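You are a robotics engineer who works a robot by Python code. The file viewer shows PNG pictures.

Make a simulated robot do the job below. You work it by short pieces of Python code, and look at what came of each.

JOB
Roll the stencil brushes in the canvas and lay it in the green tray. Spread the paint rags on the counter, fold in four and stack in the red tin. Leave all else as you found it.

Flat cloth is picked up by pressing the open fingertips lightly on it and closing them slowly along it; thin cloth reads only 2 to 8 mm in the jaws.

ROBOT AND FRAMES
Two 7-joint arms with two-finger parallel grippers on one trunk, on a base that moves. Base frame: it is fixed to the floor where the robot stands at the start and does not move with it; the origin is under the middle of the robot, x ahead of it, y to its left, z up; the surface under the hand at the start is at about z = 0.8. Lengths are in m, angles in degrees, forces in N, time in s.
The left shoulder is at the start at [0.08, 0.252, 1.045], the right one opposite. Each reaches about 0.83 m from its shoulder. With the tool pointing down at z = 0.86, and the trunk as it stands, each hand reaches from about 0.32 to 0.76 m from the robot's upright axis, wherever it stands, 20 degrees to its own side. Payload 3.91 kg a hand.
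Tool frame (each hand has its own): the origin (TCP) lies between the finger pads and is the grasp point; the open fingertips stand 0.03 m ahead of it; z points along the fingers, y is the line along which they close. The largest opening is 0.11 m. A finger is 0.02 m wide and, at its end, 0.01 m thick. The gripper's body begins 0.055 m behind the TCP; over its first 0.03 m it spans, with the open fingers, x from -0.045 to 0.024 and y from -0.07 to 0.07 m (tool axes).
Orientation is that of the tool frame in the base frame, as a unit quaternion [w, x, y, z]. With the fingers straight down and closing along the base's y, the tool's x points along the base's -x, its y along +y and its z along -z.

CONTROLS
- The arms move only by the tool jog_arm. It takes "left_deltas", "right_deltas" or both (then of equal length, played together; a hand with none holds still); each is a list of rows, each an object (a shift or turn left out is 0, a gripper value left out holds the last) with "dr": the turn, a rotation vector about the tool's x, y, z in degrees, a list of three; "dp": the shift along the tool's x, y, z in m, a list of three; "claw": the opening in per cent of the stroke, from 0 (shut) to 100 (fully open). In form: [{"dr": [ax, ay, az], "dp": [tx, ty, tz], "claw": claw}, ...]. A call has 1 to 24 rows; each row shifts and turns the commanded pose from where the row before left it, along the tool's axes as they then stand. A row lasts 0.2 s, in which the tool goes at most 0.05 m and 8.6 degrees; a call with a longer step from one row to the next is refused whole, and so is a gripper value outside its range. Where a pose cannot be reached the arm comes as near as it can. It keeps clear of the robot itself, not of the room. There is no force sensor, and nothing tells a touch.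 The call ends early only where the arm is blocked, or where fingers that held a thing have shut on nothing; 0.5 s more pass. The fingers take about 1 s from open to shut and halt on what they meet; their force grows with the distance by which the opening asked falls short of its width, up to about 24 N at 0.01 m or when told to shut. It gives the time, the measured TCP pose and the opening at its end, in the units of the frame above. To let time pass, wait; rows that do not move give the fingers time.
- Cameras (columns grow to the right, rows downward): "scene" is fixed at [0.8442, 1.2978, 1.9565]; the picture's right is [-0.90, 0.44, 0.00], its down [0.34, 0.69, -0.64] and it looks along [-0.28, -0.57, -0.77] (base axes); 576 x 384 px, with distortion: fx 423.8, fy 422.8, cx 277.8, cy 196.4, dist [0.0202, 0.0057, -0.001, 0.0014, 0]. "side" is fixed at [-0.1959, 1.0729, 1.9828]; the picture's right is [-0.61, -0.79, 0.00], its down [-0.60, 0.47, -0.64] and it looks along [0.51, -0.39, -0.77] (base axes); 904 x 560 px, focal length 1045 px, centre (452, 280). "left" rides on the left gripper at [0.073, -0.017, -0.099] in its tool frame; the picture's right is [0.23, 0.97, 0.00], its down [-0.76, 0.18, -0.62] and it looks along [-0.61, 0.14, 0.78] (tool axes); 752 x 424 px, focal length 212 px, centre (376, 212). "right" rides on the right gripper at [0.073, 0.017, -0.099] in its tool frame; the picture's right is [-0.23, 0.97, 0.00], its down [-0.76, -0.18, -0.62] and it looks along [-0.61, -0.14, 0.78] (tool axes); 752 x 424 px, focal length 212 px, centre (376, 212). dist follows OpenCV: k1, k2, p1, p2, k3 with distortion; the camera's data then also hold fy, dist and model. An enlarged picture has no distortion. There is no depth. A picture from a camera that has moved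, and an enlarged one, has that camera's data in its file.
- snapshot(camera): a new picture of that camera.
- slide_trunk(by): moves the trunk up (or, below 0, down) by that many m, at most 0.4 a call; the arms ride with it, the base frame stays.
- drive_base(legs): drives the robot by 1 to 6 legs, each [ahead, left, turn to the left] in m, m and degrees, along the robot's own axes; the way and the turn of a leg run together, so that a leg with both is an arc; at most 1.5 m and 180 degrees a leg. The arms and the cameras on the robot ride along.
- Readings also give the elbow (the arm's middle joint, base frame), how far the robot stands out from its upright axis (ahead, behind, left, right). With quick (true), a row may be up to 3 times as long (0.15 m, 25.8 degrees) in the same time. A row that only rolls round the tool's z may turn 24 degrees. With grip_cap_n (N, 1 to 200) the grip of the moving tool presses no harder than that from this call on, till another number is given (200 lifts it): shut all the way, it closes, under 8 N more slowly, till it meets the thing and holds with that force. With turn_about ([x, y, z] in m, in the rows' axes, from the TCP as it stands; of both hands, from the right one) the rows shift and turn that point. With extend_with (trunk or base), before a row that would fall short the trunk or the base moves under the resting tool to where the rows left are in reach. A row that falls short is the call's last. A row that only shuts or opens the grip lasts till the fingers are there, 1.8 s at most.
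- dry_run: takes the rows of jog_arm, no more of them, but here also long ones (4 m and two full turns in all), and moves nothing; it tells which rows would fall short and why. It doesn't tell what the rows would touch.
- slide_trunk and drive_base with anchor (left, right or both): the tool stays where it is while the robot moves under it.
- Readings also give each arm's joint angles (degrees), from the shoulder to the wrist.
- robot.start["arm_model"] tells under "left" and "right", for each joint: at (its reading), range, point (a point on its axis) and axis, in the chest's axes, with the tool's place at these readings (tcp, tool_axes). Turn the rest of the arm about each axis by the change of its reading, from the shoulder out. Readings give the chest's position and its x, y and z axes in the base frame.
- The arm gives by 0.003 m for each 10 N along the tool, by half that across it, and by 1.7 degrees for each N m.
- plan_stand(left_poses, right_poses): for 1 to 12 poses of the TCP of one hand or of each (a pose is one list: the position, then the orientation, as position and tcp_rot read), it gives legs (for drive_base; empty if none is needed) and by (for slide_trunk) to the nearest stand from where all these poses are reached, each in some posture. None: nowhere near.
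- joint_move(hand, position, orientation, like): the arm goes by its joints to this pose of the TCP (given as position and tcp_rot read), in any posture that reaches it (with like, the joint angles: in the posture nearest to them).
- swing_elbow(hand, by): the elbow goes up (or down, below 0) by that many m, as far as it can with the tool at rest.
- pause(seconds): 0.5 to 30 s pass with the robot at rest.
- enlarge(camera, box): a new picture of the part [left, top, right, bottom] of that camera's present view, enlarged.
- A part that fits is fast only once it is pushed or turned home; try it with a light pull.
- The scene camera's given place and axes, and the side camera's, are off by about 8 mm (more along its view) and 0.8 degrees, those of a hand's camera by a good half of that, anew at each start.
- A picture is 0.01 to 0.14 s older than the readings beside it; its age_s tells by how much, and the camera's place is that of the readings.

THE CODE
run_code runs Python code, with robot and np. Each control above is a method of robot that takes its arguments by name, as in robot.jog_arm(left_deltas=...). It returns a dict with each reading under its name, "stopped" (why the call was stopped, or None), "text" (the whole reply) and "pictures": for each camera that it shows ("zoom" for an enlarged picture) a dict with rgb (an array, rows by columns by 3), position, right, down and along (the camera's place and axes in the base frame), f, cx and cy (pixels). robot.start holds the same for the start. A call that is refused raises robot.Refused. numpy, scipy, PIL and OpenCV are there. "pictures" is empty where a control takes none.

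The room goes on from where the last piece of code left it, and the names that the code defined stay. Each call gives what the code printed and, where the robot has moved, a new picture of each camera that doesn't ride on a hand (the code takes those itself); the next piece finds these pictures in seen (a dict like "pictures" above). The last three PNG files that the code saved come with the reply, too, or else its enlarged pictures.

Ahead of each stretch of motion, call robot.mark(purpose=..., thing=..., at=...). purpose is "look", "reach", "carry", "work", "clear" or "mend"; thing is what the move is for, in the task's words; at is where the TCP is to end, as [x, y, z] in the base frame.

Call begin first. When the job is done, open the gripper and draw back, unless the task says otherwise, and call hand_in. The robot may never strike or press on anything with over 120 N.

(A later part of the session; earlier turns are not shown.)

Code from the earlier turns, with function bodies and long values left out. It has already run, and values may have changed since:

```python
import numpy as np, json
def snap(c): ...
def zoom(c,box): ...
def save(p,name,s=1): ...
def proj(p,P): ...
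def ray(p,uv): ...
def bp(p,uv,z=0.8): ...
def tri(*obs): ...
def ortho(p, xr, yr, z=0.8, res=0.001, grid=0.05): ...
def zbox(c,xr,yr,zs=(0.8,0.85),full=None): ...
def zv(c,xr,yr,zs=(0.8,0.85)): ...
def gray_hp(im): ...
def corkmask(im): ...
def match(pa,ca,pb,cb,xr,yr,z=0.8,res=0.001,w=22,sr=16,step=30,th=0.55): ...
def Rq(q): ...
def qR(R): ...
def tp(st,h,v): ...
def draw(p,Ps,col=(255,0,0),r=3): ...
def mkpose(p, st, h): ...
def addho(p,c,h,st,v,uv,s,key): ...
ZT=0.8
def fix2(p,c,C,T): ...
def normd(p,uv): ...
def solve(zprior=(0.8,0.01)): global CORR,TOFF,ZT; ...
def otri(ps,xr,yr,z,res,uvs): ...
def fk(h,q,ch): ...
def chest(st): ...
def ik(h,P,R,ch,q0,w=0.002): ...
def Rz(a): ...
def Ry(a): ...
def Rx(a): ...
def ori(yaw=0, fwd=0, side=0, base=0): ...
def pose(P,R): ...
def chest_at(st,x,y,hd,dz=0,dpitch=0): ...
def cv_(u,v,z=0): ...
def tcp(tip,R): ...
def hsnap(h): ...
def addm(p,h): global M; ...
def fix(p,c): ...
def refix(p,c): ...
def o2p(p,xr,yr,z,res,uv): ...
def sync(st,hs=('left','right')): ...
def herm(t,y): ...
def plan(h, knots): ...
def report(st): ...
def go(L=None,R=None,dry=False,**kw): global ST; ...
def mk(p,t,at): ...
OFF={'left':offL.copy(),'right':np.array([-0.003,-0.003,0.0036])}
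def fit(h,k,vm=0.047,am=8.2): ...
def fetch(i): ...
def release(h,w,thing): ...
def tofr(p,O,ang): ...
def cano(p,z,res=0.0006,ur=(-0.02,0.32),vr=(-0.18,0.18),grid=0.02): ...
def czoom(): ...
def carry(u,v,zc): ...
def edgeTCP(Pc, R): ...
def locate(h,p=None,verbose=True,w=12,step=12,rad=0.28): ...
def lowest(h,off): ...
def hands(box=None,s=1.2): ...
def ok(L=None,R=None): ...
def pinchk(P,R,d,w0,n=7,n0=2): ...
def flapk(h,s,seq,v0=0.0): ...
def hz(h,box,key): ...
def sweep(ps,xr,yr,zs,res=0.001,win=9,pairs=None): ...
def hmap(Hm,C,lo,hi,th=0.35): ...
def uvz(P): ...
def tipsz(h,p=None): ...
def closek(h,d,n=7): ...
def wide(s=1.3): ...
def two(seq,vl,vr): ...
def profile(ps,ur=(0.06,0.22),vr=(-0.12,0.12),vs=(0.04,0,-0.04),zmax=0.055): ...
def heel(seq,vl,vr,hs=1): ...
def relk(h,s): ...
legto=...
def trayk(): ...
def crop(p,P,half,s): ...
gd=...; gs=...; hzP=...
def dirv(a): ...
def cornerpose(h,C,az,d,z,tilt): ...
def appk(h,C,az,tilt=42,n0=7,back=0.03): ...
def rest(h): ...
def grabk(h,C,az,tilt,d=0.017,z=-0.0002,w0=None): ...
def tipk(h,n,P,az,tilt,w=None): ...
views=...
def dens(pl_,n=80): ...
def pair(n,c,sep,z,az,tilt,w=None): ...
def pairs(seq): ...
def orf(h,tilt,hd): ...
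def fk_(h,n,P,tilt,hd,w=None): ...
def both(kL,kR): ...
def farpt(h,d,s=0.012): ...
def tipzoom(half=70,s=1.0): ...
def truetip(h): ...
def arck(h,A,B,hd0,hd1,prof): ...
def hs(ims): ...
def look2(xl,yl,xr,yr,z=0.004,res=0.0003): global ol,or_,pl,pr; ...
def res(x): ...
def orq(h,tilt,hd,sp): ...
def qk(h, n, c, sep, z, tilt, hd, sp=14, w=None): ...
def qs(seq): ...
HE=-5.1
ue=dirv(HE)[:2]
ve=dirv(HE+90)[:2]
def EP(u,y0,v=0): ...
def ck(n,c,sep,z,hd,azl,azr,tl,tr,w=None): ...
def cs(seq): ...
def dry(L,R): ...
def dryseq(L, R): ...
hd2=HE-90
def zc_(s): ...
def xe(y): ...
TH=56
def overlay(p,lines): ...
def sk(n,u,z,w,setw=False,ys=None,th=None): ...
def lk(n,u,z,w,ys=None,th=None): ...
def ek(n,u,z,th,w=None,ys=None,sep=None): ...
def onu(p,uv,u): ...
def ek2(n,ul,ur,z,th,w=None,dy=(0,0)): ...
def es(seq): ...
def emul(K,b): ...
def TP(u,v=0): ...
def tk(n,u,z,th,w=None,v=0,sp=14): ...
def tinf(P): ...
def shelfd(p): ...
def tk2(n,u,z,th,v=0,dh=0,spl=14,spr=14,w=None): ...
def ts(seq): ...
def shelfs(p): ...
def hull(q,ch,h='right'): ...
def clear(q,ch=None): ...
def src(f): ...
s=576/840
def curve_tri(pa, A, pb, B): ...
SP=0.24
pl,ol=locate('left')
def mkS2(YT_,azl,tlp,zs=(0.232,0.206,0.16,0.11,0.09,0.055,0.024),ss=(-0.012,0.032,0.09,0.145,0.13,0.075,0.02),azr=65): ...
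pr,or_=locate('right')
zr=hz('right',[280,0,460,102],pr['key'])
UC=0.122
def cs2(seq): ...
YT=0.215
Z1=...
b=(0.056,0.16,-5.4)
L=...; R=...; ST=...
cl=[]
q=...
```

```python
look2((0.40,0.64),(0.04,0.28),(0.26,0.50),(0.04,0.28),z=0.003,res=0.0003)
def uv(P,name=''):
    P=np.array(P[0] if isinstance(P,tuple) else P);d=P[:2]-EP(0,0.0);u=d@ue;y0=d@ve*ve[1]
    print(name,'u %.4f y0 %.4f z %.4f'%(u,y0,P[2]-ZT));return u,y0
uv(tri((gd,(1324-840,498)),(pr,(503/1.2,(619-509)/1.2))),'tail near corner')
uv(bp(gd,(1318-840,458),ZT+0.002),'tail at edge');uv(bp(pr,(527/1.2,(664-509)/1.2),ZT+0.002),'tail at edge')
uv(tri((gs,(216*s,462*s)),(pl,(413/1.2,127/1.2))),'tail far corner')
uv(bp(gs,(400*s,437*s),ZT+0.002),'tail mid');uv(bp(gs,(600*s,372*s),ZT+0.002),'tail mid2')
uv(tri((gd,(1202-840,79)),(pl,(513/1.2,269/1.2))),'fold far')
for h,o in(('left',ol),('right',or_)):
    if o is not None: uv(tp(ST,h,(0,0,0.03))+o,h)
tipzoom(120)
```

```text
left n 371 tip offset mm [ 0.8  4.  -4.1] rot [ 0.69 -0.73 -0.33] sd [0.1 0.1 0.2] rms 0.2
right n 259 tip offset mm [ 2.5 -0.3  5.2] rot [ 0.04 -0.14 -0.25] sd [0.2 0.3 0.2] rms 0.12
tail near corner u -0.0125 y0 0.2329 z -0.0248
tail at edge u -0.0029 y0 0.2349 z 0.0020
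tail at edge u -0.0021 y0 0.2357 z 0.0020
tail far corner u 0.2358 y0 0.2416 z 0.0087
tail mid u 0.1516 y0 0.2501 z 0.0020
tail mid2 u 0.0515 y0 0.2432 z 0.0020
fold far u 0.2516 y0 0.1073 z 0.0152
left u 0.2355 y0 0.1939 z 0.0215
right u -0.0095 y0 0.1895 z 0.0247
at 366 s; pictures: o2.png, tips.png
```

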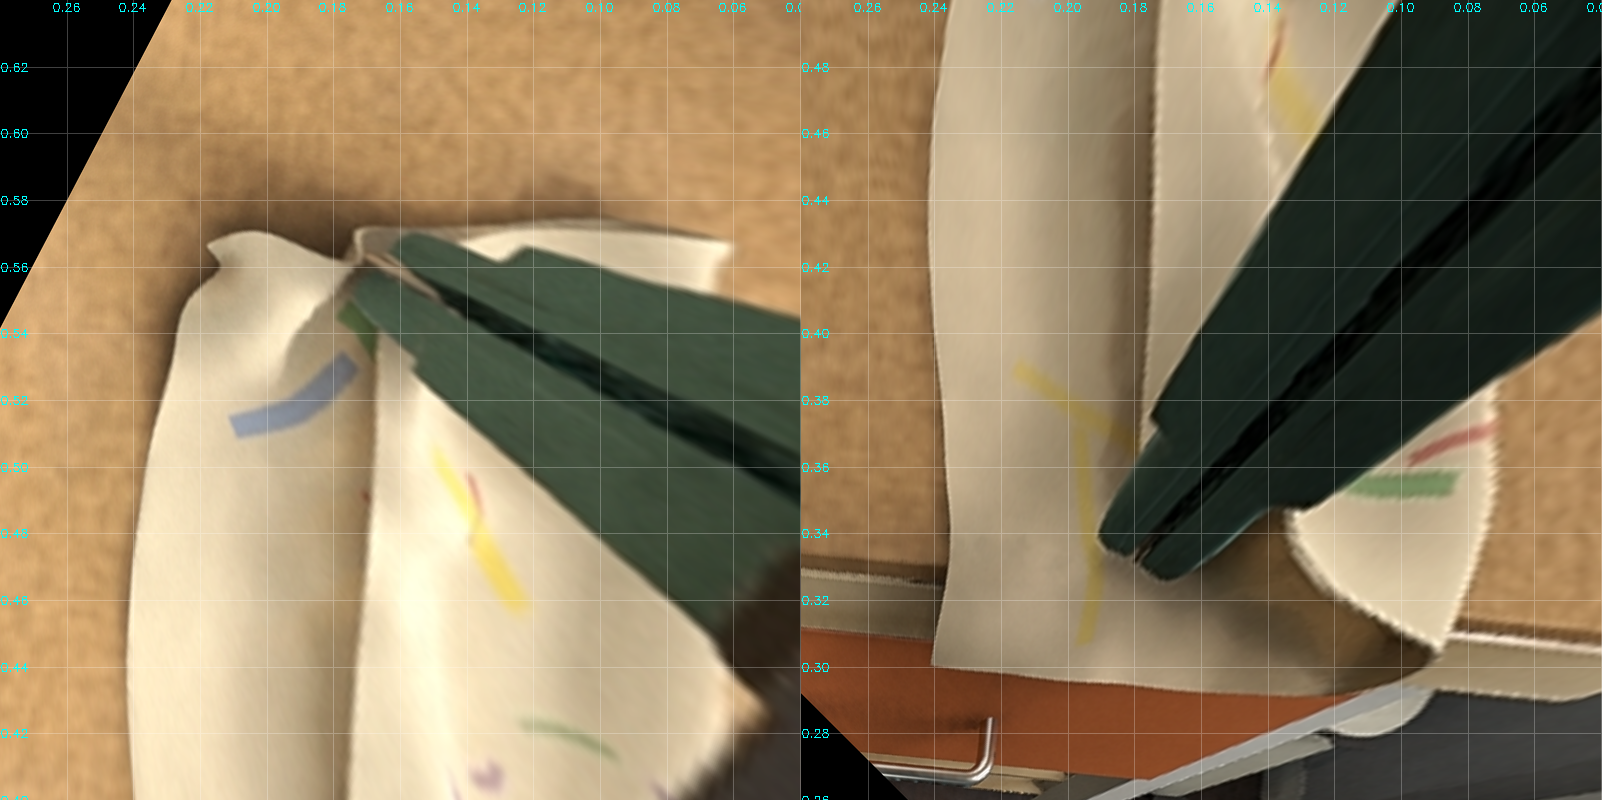

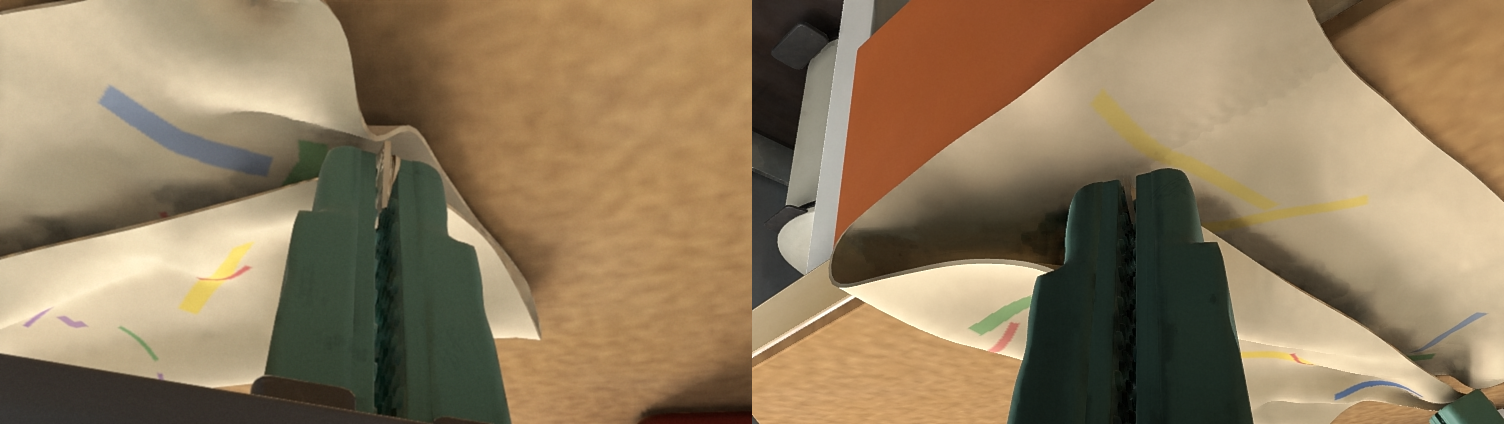

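```python
OFF['left']=ol.copy();OFF['right']=or_.copy()
def UY(u,y0): return EP(0,0.0)+u*ue+y0/ve[1]*ve
a=UY(0.232,0.231);b=UY(-0.010,0.229)
L=[tipk('left',3,(*(a-0.008*ve),0.027),hd2-34,26),tipk('left',2,(*(a+0.003*ve),0.021),hd2-32,30),tipk('left',2,(*a,0.014),hd2-32,30),(2,None,None,0.028),(1,None,None,None)]
R=[tipk('right',3,(*(b-0.008*ve),0.027),hd2+62,26),tipk('right',2,(*(b+0.003*ve),0.021),hd2+62,27),tipk('right',2,(*b,0.012),hd2+62,27),(2,None,None,0.028),(1,None,None,None)]
L.append(tipk('left',3,(*(a+0.012*ve+[0.004,0]),0.05),hd2-32,26));R.append(tipk('right',3,(*(b+0.004*ve+[-0.008,0]),0.05),hd2+66,26))
L,R=both(L,R)
if dry(L,R):
    mk('work','paint rags',L[2][1]);go(L=L[:3],R=R[:3]);mk('clear','paint rags',L[-1][1]);go(L=L[3:],R=R[3:])
    look2((0.40,0.64),(0.06,0.30),(0.26,0.50),(0.06,0.30),z=0.003,res=0.0003);hands()
```

```text
13 every row is in reach
left [0.5735 0.2177 0.8459] off mm [ 0.8 -0.6  0.6] deg [ 0.  -0.2  0.3] w 0.0029 [67.2, 19.1, -65.2, 57.6, 86.5, -82.0, -92.2]
right [0.3093 0.238  0.8355] off mm [-0.1  0.4  0.8] deg [-0.1  0.1 -0. ] w 0.002 [71.3, -16.0, -112.6, 92.6, 44.6, -101.9, 144.8]
left [0.5769 0.2282 0.8819] off mm [ 0.2 -0.6 -0.4] deg [0.1 0.  0.2] w 0.0279 [69.6, 22.5, -65.4, 65.2, 84.7, -84.8, -86.3]
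right [0.3014 0.2407 0.8728] off mm [-0.2  0.1 -0.1] deg [-0.1  0.2 -0.1] w 0.0279 [74.8, -15.8, -109.7, 99.0, 47.5, -104.6, 143.6]
left n 428 tip offset mm [ 0.7  3.4 -4.6] rot [ 0.77 -0.66 -0.25] sd [0.1 0.1 0.1] rms 0.17
right n 300 tip offset mm [ 2.4 -0.6  4.9] rot [-0.02 -0.11 -0.27] sd [0.1 0.2 0.1] rms 0.13
at 370 s; pictures: scene, side, o2.png, hands.png
```

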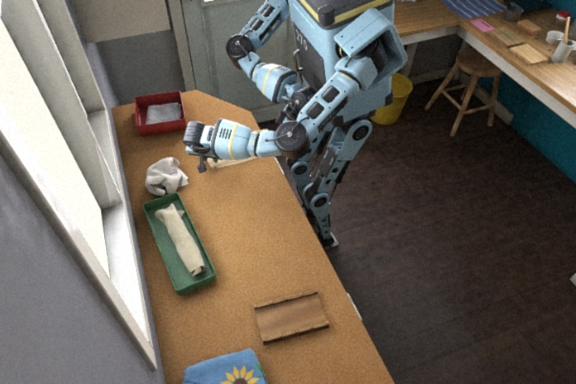

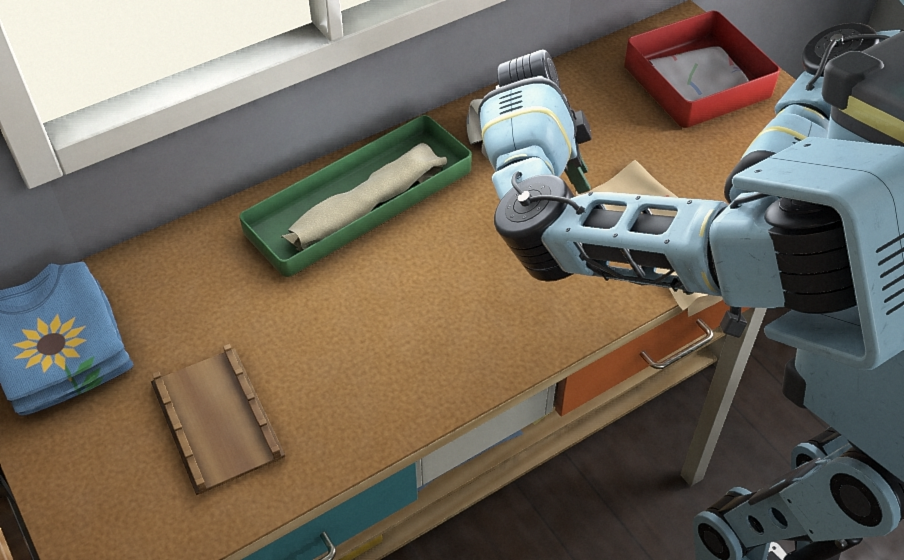

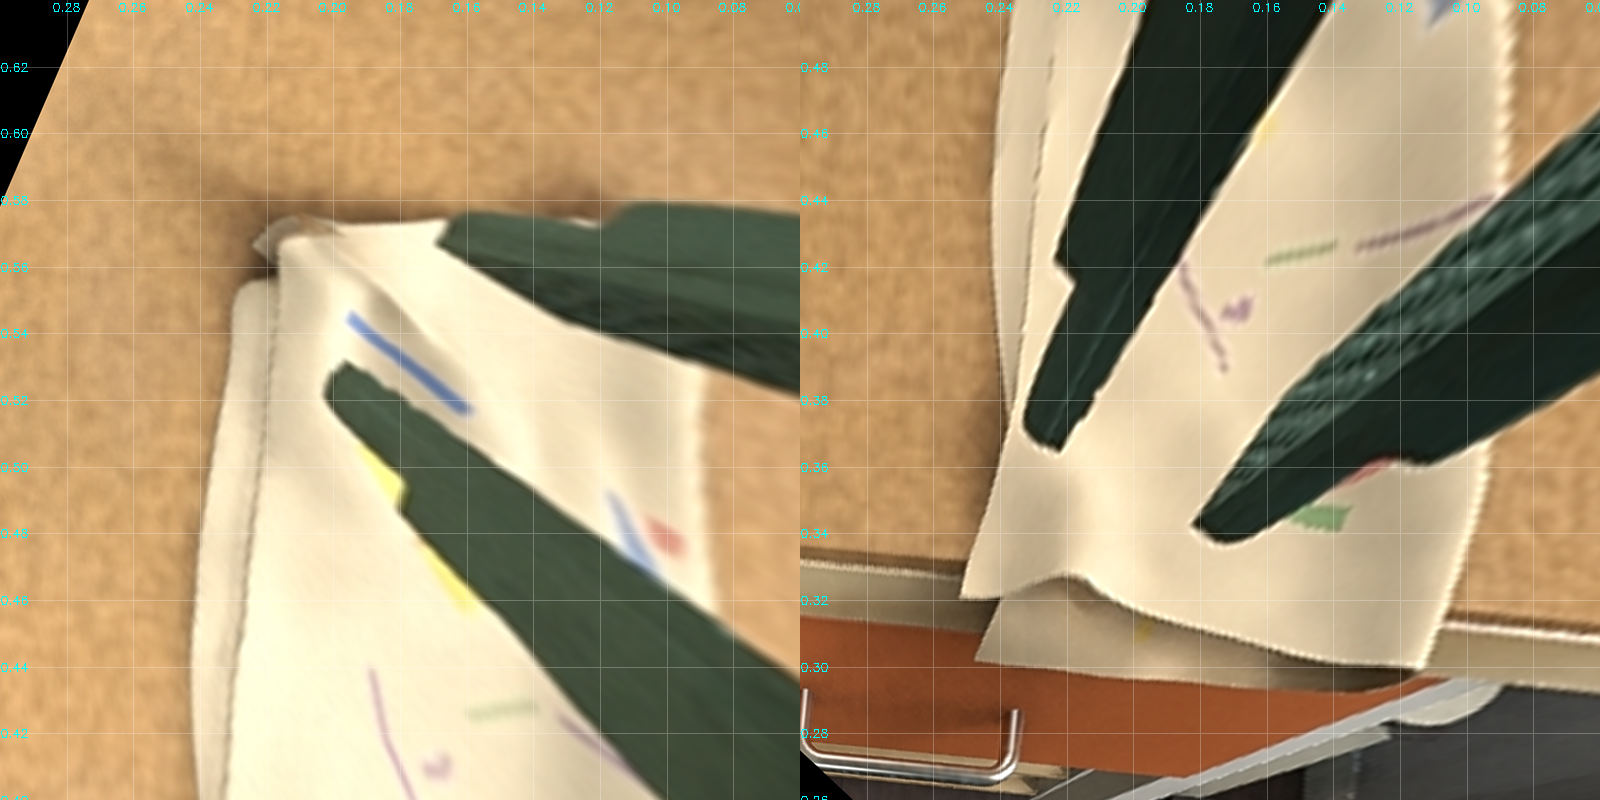

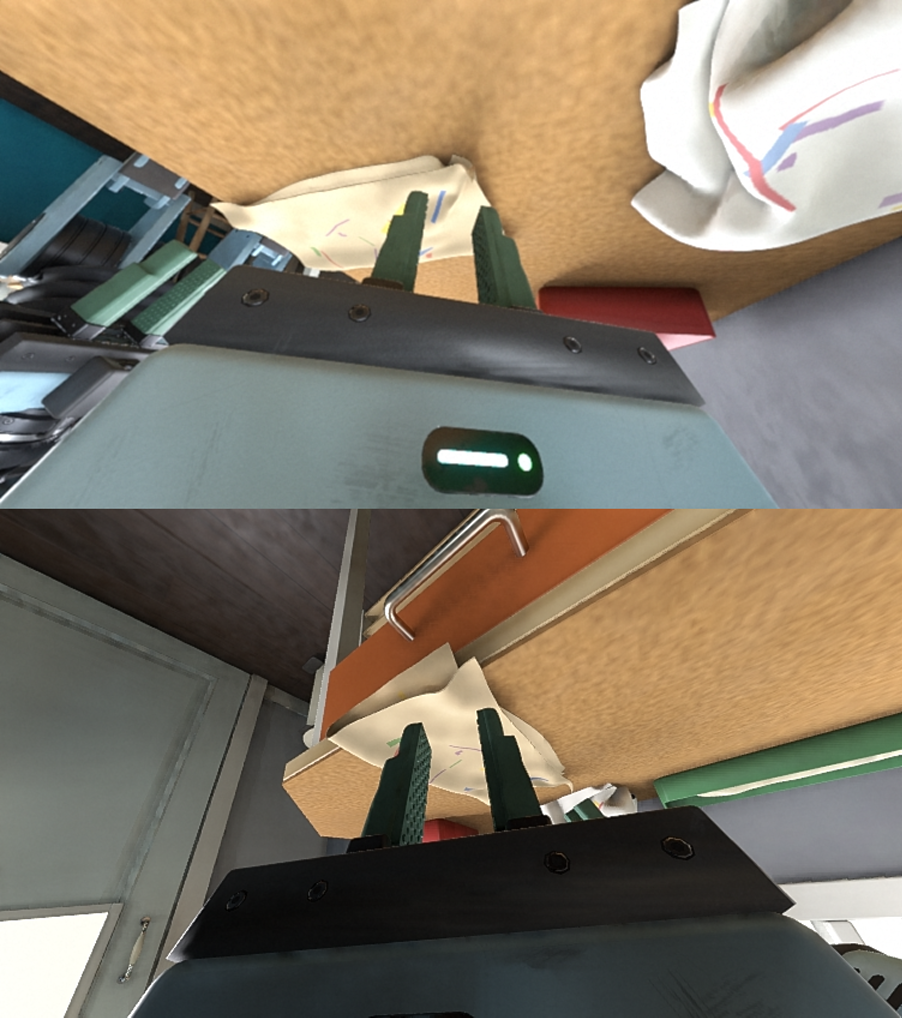

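```python
YS=0.181;SQ=0.092
pre=[(6,EP(0.0,YS+0.02),0.19,0.07,22,-45,10,0.04),(5,EP(-0.045,YS+0.005),0.125,0.05,46,HE-8,14,0.06),(3,EP(-0.05,YS),0.10,0.028,TH,HE,14,0.07)]
seq=pre+[lk(2,-0.036,-0.039,0.074),lk(2,-0.005,-0.038,0.074),lk(2,-0.0045,0.011,0.0),ek(3,0.02,0.16,36),ek(3,0.0,0.262,22),ek(3,0.078,0.173,12),ek(3,0.16,0.10,4),ek(3,0.03,0.02,56)]
L2,R2=qs(seq)
for b in [(-0.03,0.21,-5.2),(-0.03,0.185,-5.2),(-0.03,0.16,-5.2),(-0.015,0.185,-5.2),(-0.045,0.185,-5.2)]:
    print(b,end=' ');dryseq(emul(L2,b),emul(R2,b))
```

```text
(-0.03, 0.21, -5.2) every row is in reach
(-0.03, 0.185, -5.2) every row is in reach
(-0.03, 0.16, -5.2) every row is in reach
(-0.015, 0.185, -5.2) every row is in reach
(-0.045, 0.185, -5.2) every row is in reach
at 370 s; pictures: scene, side
```

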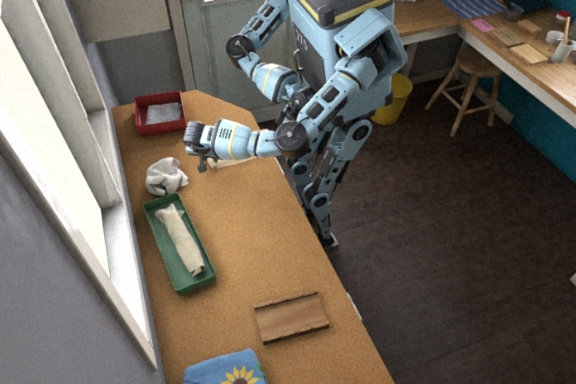

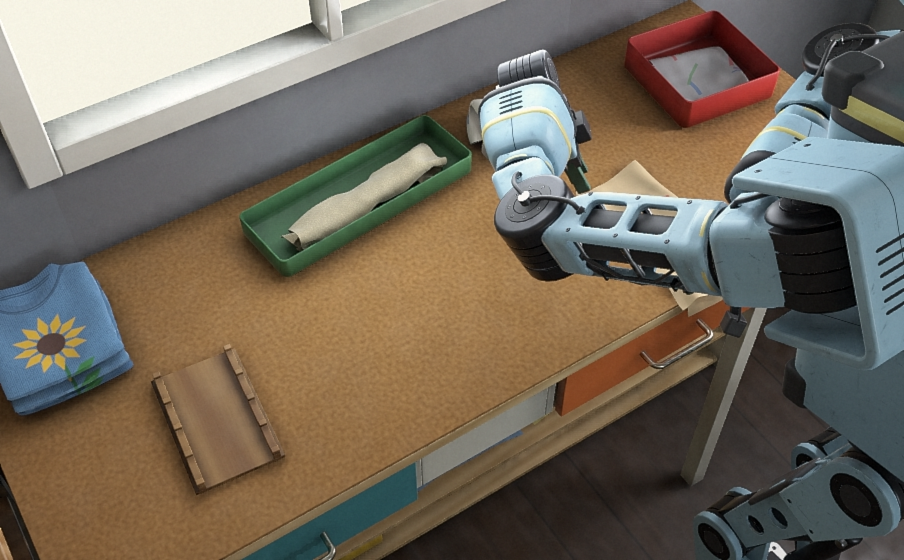

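```python
mk('reach','paint rags',(0.255,0.19,0.85))
st=robot.drive_base(legs=[legto(-0.025,0.19,-5.2)]);ST=st;sync(st);print(st['robot x, y, heading'],st['stopped'])
OFF['left']=np.array([-0.0055,-0.001,-0.001]);OFF['right']=np.array([0.003,0,0.006])
L,R=qs([(6,EP(-0.005,YS+0.03),0.19,0.07,22,-45,10,0.04),(5,EP(-0.05,YS+0.008),0.125,0.05,46,HE-8,14,0.06),(3,EP(-0.056,YS),0.098,0.028,TH,HE,14,0.07)])
print([k[0] for k in L])
if dry(L,R):
    go(L=L,R=R)
    pl,ol=locate('left');pr,or_=locate('right');hands();views((0.28,0.60),(0.07,0.27),(0.78,0.85))
```

```text
[-0.025, 0.1906, -5.0] None
[11, 6, 3]
20 every row is in reach
left [0.2596 0.2452 0.8469] off mm [0.  0.  0.4] deg [-0.  -0.3  0. ] w 0.0695 [13.0, 35.6, -70.4, 127.9, -39.0, -66.0, -13.1]
right [0.2405 0.1332 0.8399] off mm [-0.6  1.1  0.4] deg [-0.   0.1 -0.1] w 0.0697 [83.1, -1.6, -146.4, 122.9, -2.1, -103.4, 57.8]
left n 27 tip offset mm [-6.6 -2.5  1.2] rot [ 0.4   0.   -1.03] sd [1.  0.8 0.7] rms 0.2
right n 79 tip offset mm [2.9 0.2 5.6] rot [ 0.04 -0.3  -0.73] sd [0.7 0.6 0.4] rms 0.19
at 376 s; pictures: scene, side, hands.png, g.png
```

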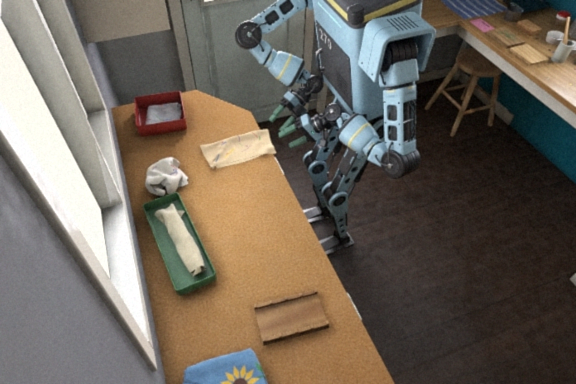

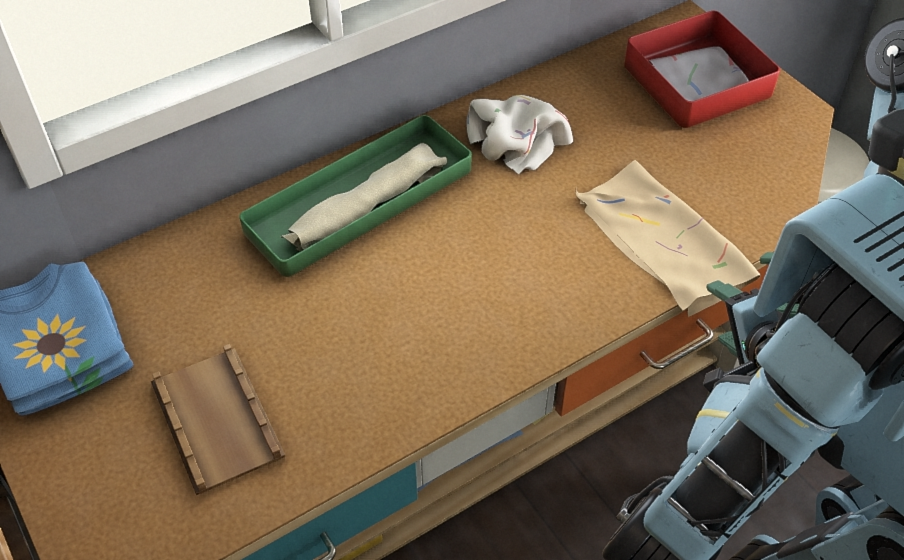

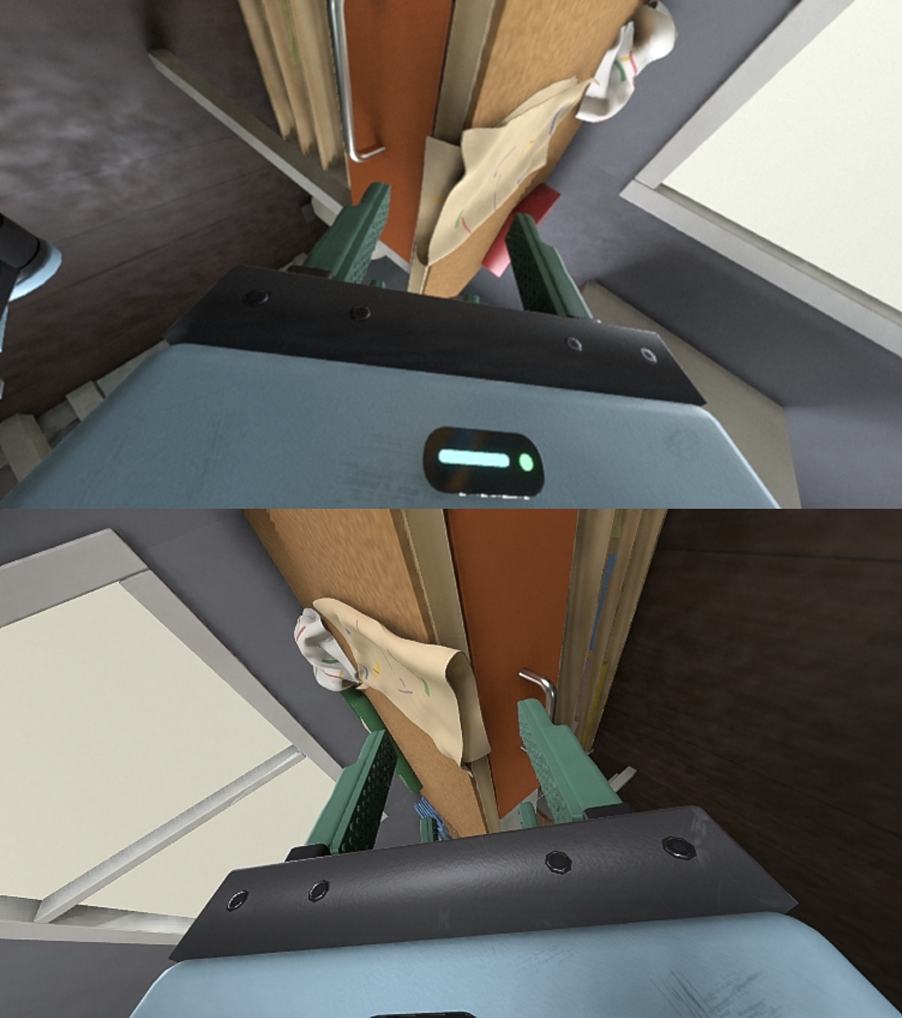

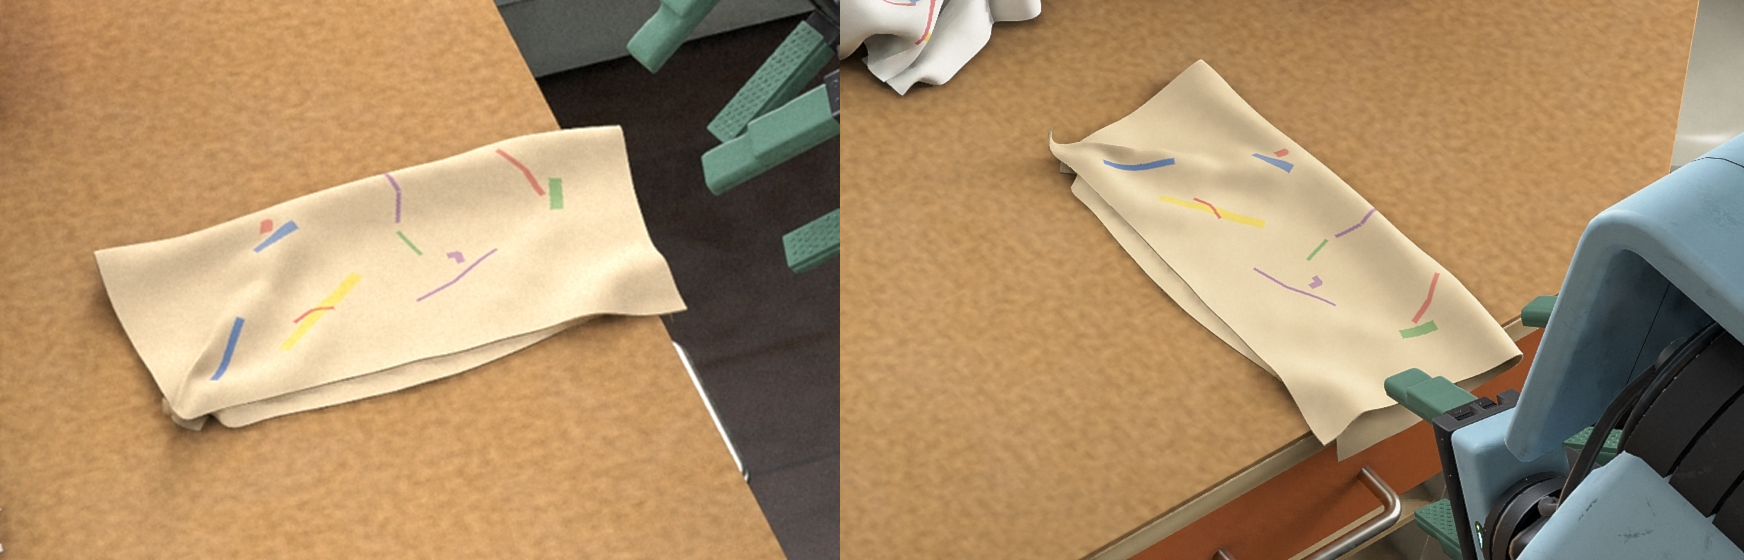

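```python
zl=hzP('left',pl,np.r_[EP(-0.01,0.19),ZT],130);zr=hzP('right',pr,np.r_[EP(-0.01,0.17),ZT],130)
save(hs([zl['rgb'],zr['rgb']]),'a',1.2)
uv(tri((gs,(686*s,309*s)),(gd,(1325-840,445))),'top C')
uv(tri((gs,(620*s,126*s)),(gd,(1522-840,354))),'fold near')
uv(tri((gs,(95*s,252*s)),(gd,(1201-840,60))),'fold far')
uv(tri((gs,(200*s,430*s)),(gd,(1061-840,171))),'low far')
uv(tri((gd,(1338-840,461)),(pl,(426/1.2,137/1.2))),'low near')
uv(tri((gd,(1325-840,445)),(pl,(464/1.2,130/1.2))),'top C')
print(clear(ST['right_joint angles']),ST['right_elbow'])
```

```text
top C u -0.0131 y0 0.2497 z 0.0018
fold near u -0.0277 y0 0.1177 z 0.0073
fold far u 0.2498 y0 0.1233 z 0.0168
low far u 0.2323 y0 0.2438 z 0.0024
low near u -0.0111 y0 0.2314 z -0.0276
top C u -0.0131 y0 0.2505 z 0.0020
[0.288 0.5  ] [0.2821, -0.0648, 1.113]
at 376 s; pictures: a.png
```

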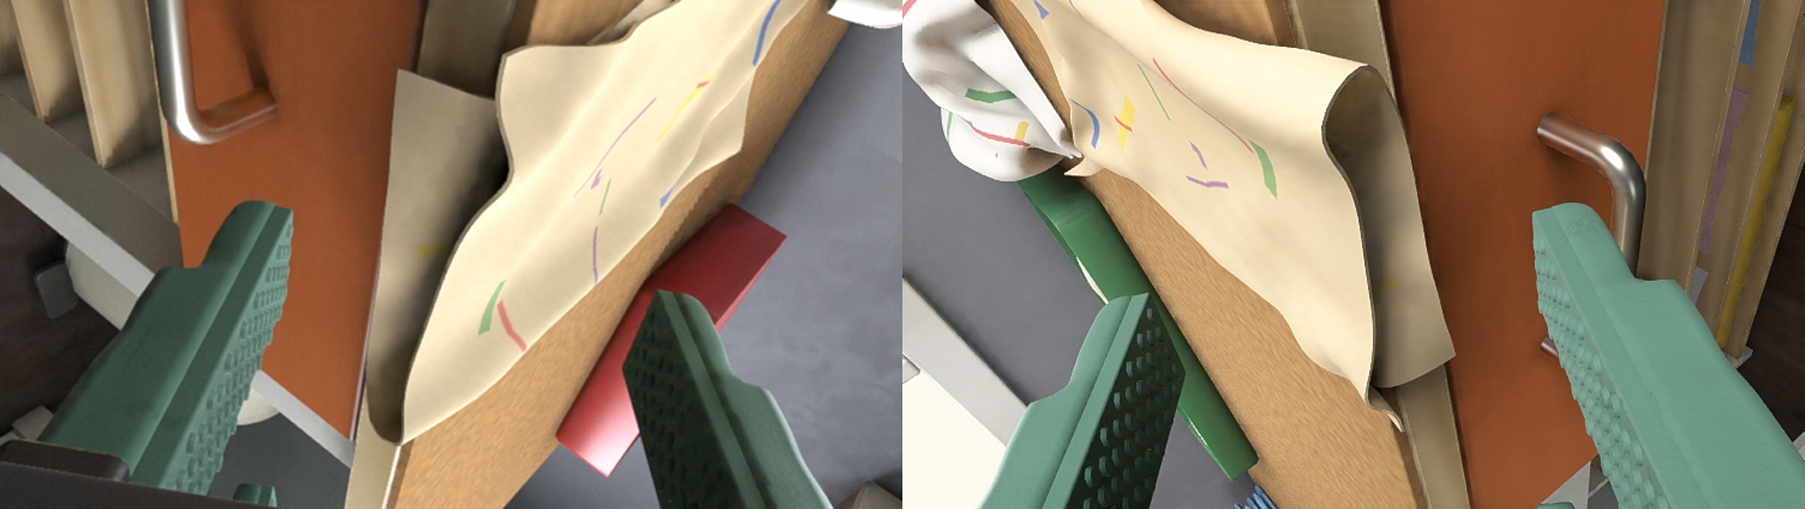

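```python
def curve_uv(pa,A,pb,B,name=''):
    B=np.array(B,float);Bs=np.vstack([np.linspace(B[i],B[i+1],40) for i in range(len(B)-1)])
    for a in A:
        r=[(sum(tri((pa,a),(pb,b))[1]),i) for i,b in enumerate(Bs)];e,i=min(r)
        uv(tri((pa,a),(pb,Bs[i])),name+' e%.4f'%e)
k_=1.2
low_l=np.array([(398,69),(393,150),(385,230),(376,320),(366,390),(372,425),(398,445)])/k_
top_l=np.array([(505,56),(497,100),(509,160),(505,190),(465,235),(435,315),(410,375),(402,440)])/k_
low_r=(np.array([(1456,355),(1432,265),(1410,170),(1395,100),(1368,66)])-[902,0])/k_
top_r=(np.array([(1400,430),(1372,395),(1372,300),(1360,215),(1325,140),(1335,95),(1365,66)])-[902,0])/k_
# the side camera gives the better baseline
low_d=np.array([(1338,461),(1390,442),(1437,423)])-[840,0]
top_d=np.array([(1325,445),(1345,430),(1362,412),(1400,404),(1460,382),(1500,368),(1522,355)])-[840,0]
curve_uv(gd,[tuple(x) for x in low_d],zl,low_l,'low')
curve_uv(zr,[tuple(x) for x in low_r],zl,low_l,'low lr')
curve_uv(gd,[tuple(x) for x in top_d],zl,top_l,'top')
```

```text
low e0.0000 u -0.0116 y0 0.2324 z -0.0267
low e0.0000 u -0.0227 y0 0.2061 z -0.0160
low e0.0002 u -0.0304 y0 0.1800 z -0.0088
low lr e0.0002 u -0.0132 y0 0.2334 z -0.0256
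low lr e0.0000 u -0.0111 y0 0.1909 z -0.0239
low lr e0.0000 u -0.0091 y0 0.1572 z -0.0237
low lr e0.0000 u -0.0055 y0 0.1387 z -0.0256
low lr e0.0000 u -0.0240 y0 0.1149 z -0.0082
top e0.0000 u -0.0131 y0 0.2497 z 0.0019
top e0.0000 u -0.0129 y0 0.2357 z 0.0053
top e0.0000 u -0.0105 y0 0.2221 z 0.0093
top e0.0002 u -0.0152 y0 0.1972 z 0.0042
top e0.0002 u -0.0212 y0 0.1573 z 0.0028
top e0.0002 u -0.0281 y0 0.1349 z 0.0073
top e0.0028 u -0.0266 y0 0.1181 z 0.0068
at 376 s; pictures: none, as the robot has not moved
```

```python
OFF['left']=np.array([-0.0065,-0.0015,-0.0003]);OFF['right']=or_.copy()
YS=0.176;SQ=0.084
seq=[lk(2,-0.05,-0.036,0.078),lk(2,-0.013,-0.041,0.078),lk(1,-0.005,-0.036,0.074),lk(1,-0.006,-0.026,0.064),lk(2,-0.013,-0.011,0.048),lk(2,-0.011,0.003,0.032),lk(1,-0.005,0.011,0.022),lk(2,0.003,0.0125,0.010),lk(2,0.003,0.0125,0.0),lk(1,0.003,0.0125,0.0)]
L,R=qs(seq)
if dry(L,R):
    mk('reach','paint rags',L[-1][1]);go(L=L,R=R);tipzoom(100);views((0.28,0.42),(0.09,0.27),(0.78,0.84))
```

```text
16 every row is in reach
left [0.3172 0.2277 0.8309] off mm [-1.1 -0.7  0.6] deg [-0.   0.1  0.1] w 0.0026 [20.0, 31.6, -67.9, 119.3, -31.1, -62.1, -14.2]
right [0.2989 0.1293 0.8243] off mm [-1.3  0.7 -0. ] deg [ 0.   0.1 -0.1] w 0.0029 [71.6, 17.1, -127.7, 115.6, -14.9, -88.0, 34.4]
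at 380 s; pictures: scene, side, tips.png, g.png
```

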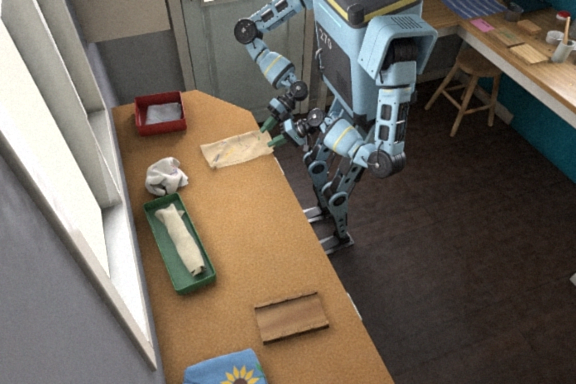

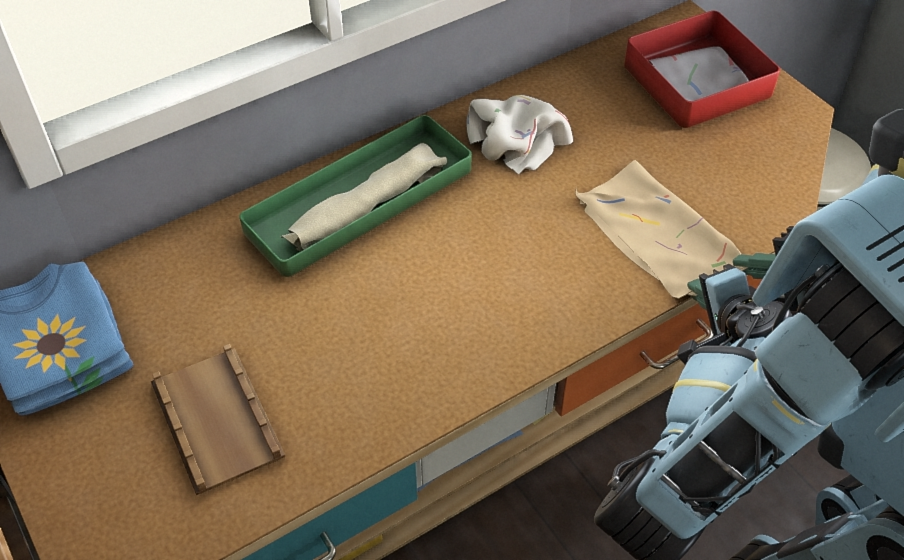

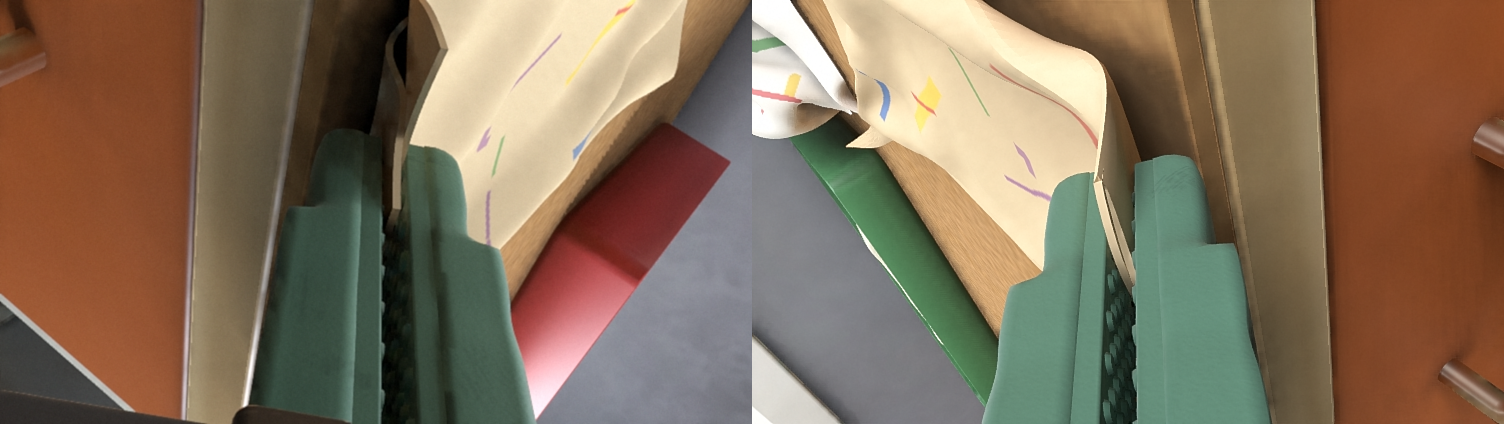

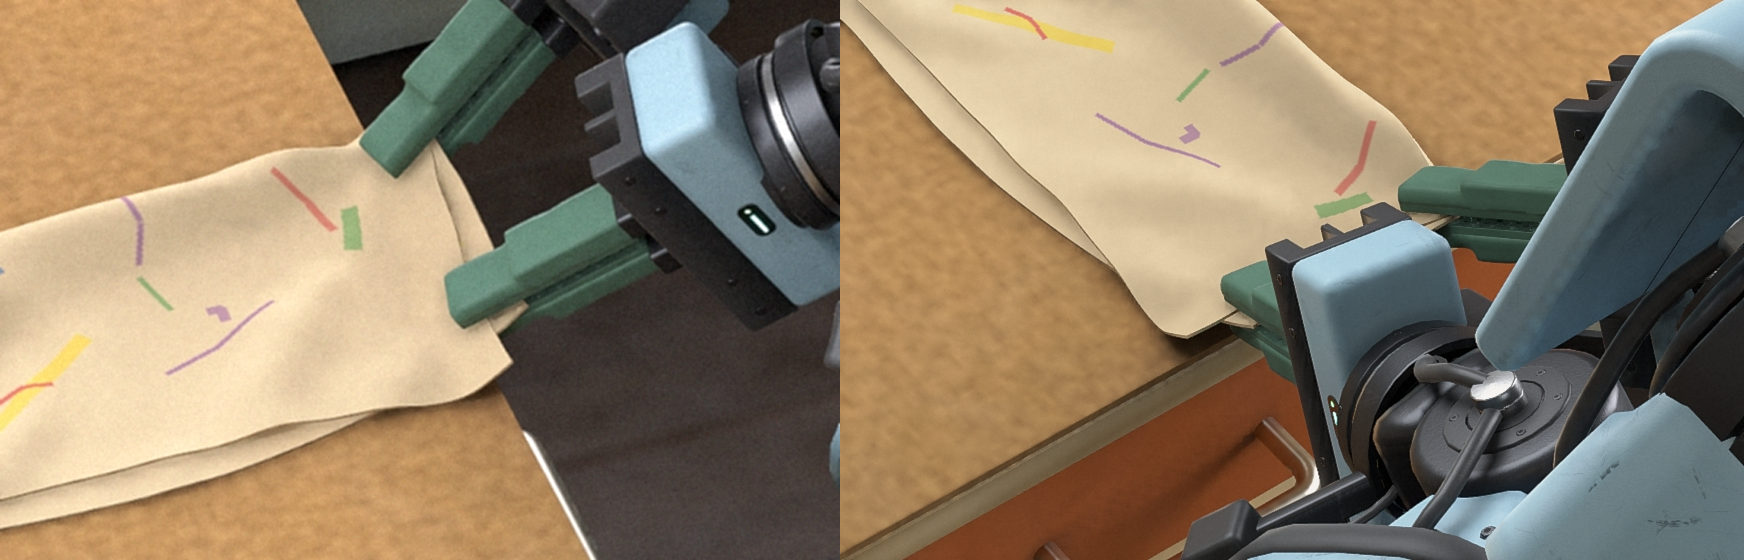

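```python
L,R=qs([ek(2,0.008,0.04,52),ek(4,0.028,0.16,36),ek(3,0.02,0.238,26),ek(2,0.008,0.262,22)])
q=ST['right_joint angles'];cl=[]
for k in R:
    q=ik('right',k[1],k[2],chest(ST),q)[0];cl.append(np.round(clear(q),3))
print(cl)
if dry(L,R):
    mk('work','paint rags',L[-1][1]);go(L=L,R=R);robot.pause(seconds=0.5) if False else None
    hands();views((0.28,0.42),(0.08,0.28),(0.8,1.08))
```

```text
[array([0.235, 0.448]), array([0.184, 0.381]), array([0.174, 0.372]), array([0.175, 0.376])]
11 every row is in reach
left [0.3355 0.2267 1.0904] off mm [-0.9 -0.1 -0.1] deg [ 0.  -0.1 -0.1] w 0.0026 [65.1, 22.3, -49.7, 135.4, 54.0, -114.9, -9.8]
right [0.318  0.1279 1.0843] off mm [-0.3  0.9 -0.2] deg [-0.1  0.1  0.1] w 0.0029 [105.6, 27.9, -91.1, 133.0, 68.3, -80.3, 14.8]
at 383 s; pictures: scene, side, hands.png, g.png
```

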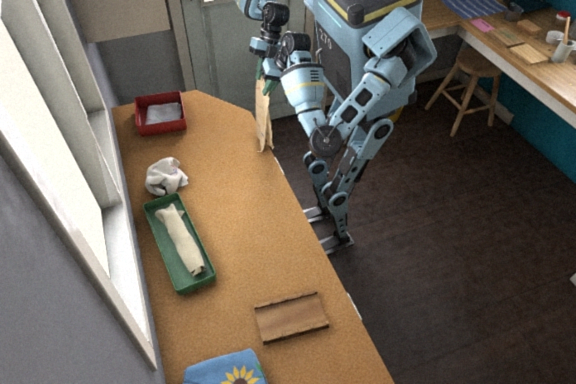

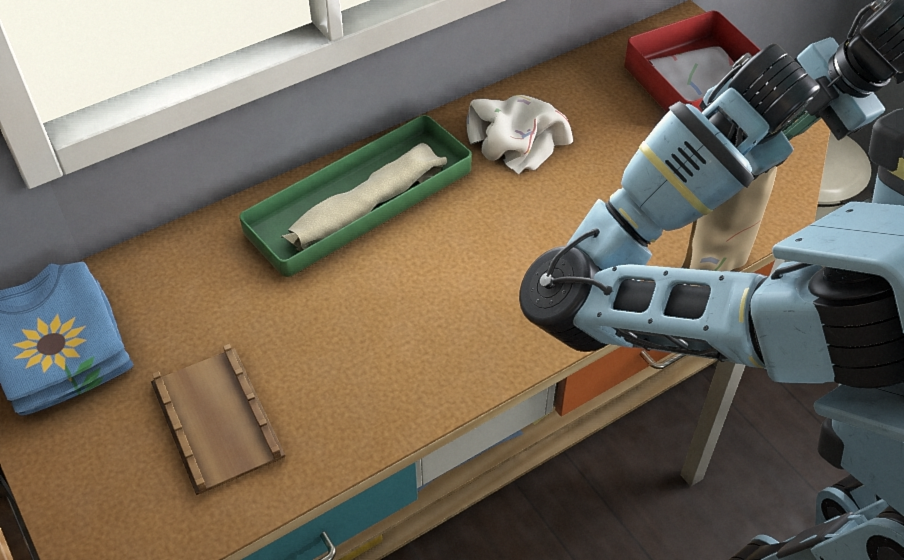

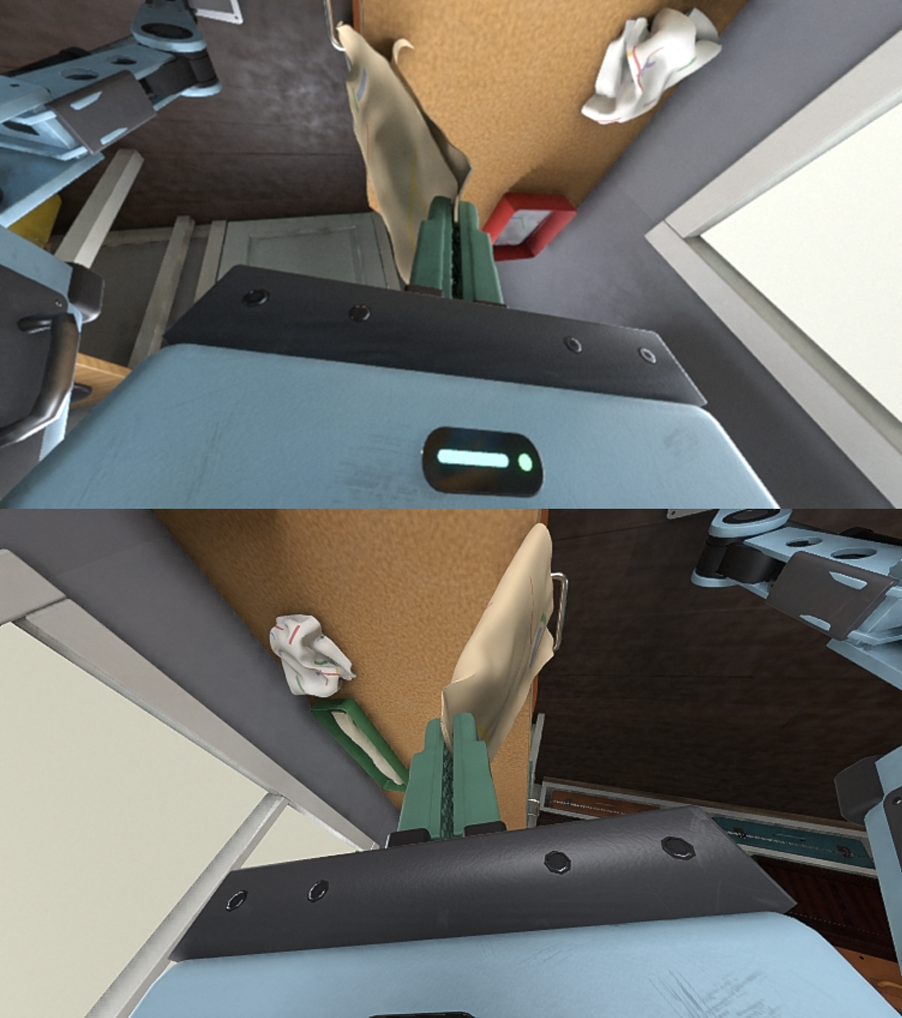

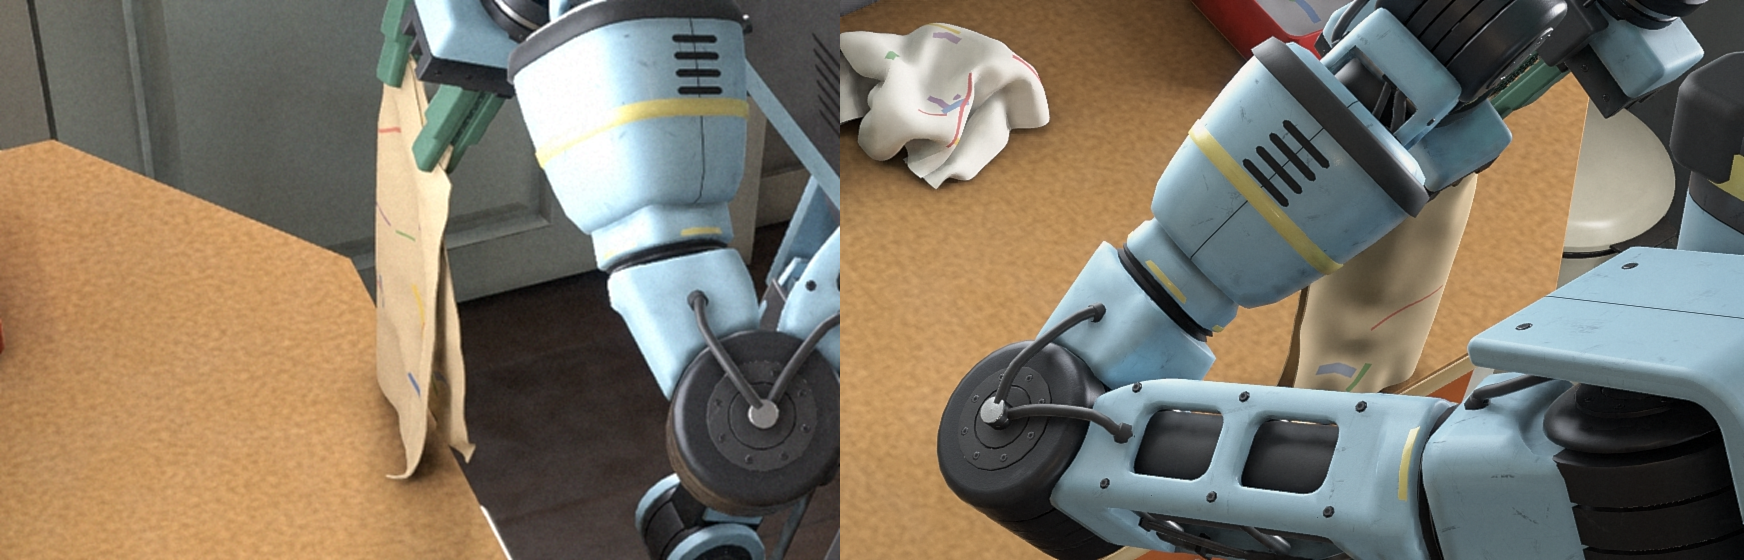

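```python
import time;time.sleep(1.5)
pl,ol=locate('left');pr,or_=locate('right')
views((0.29,0.39),(0.10,0.27),(0.8,0.87))
zl=hz('left',[240,0,440,113],pl['key']);zr=hz('right',[340,0,600,147],pr['key'])
save(hs([zl['rgb'],zr['rgb']]),'a')
```

```text
left n 327 tip offset mm [-0.2 -0.7 -2.2] rot [ 0.06  0.13 -0.49] sd [0.7 0.6 0.7] rms 0.19
right n 401 tip offset mm [0.5 0.4 3.9] rot [-0.37 -0.22 -0.26] sd [0.5 0.5 0.5] rms 0.15
at 384 s; pictures: g.png, a.png
```

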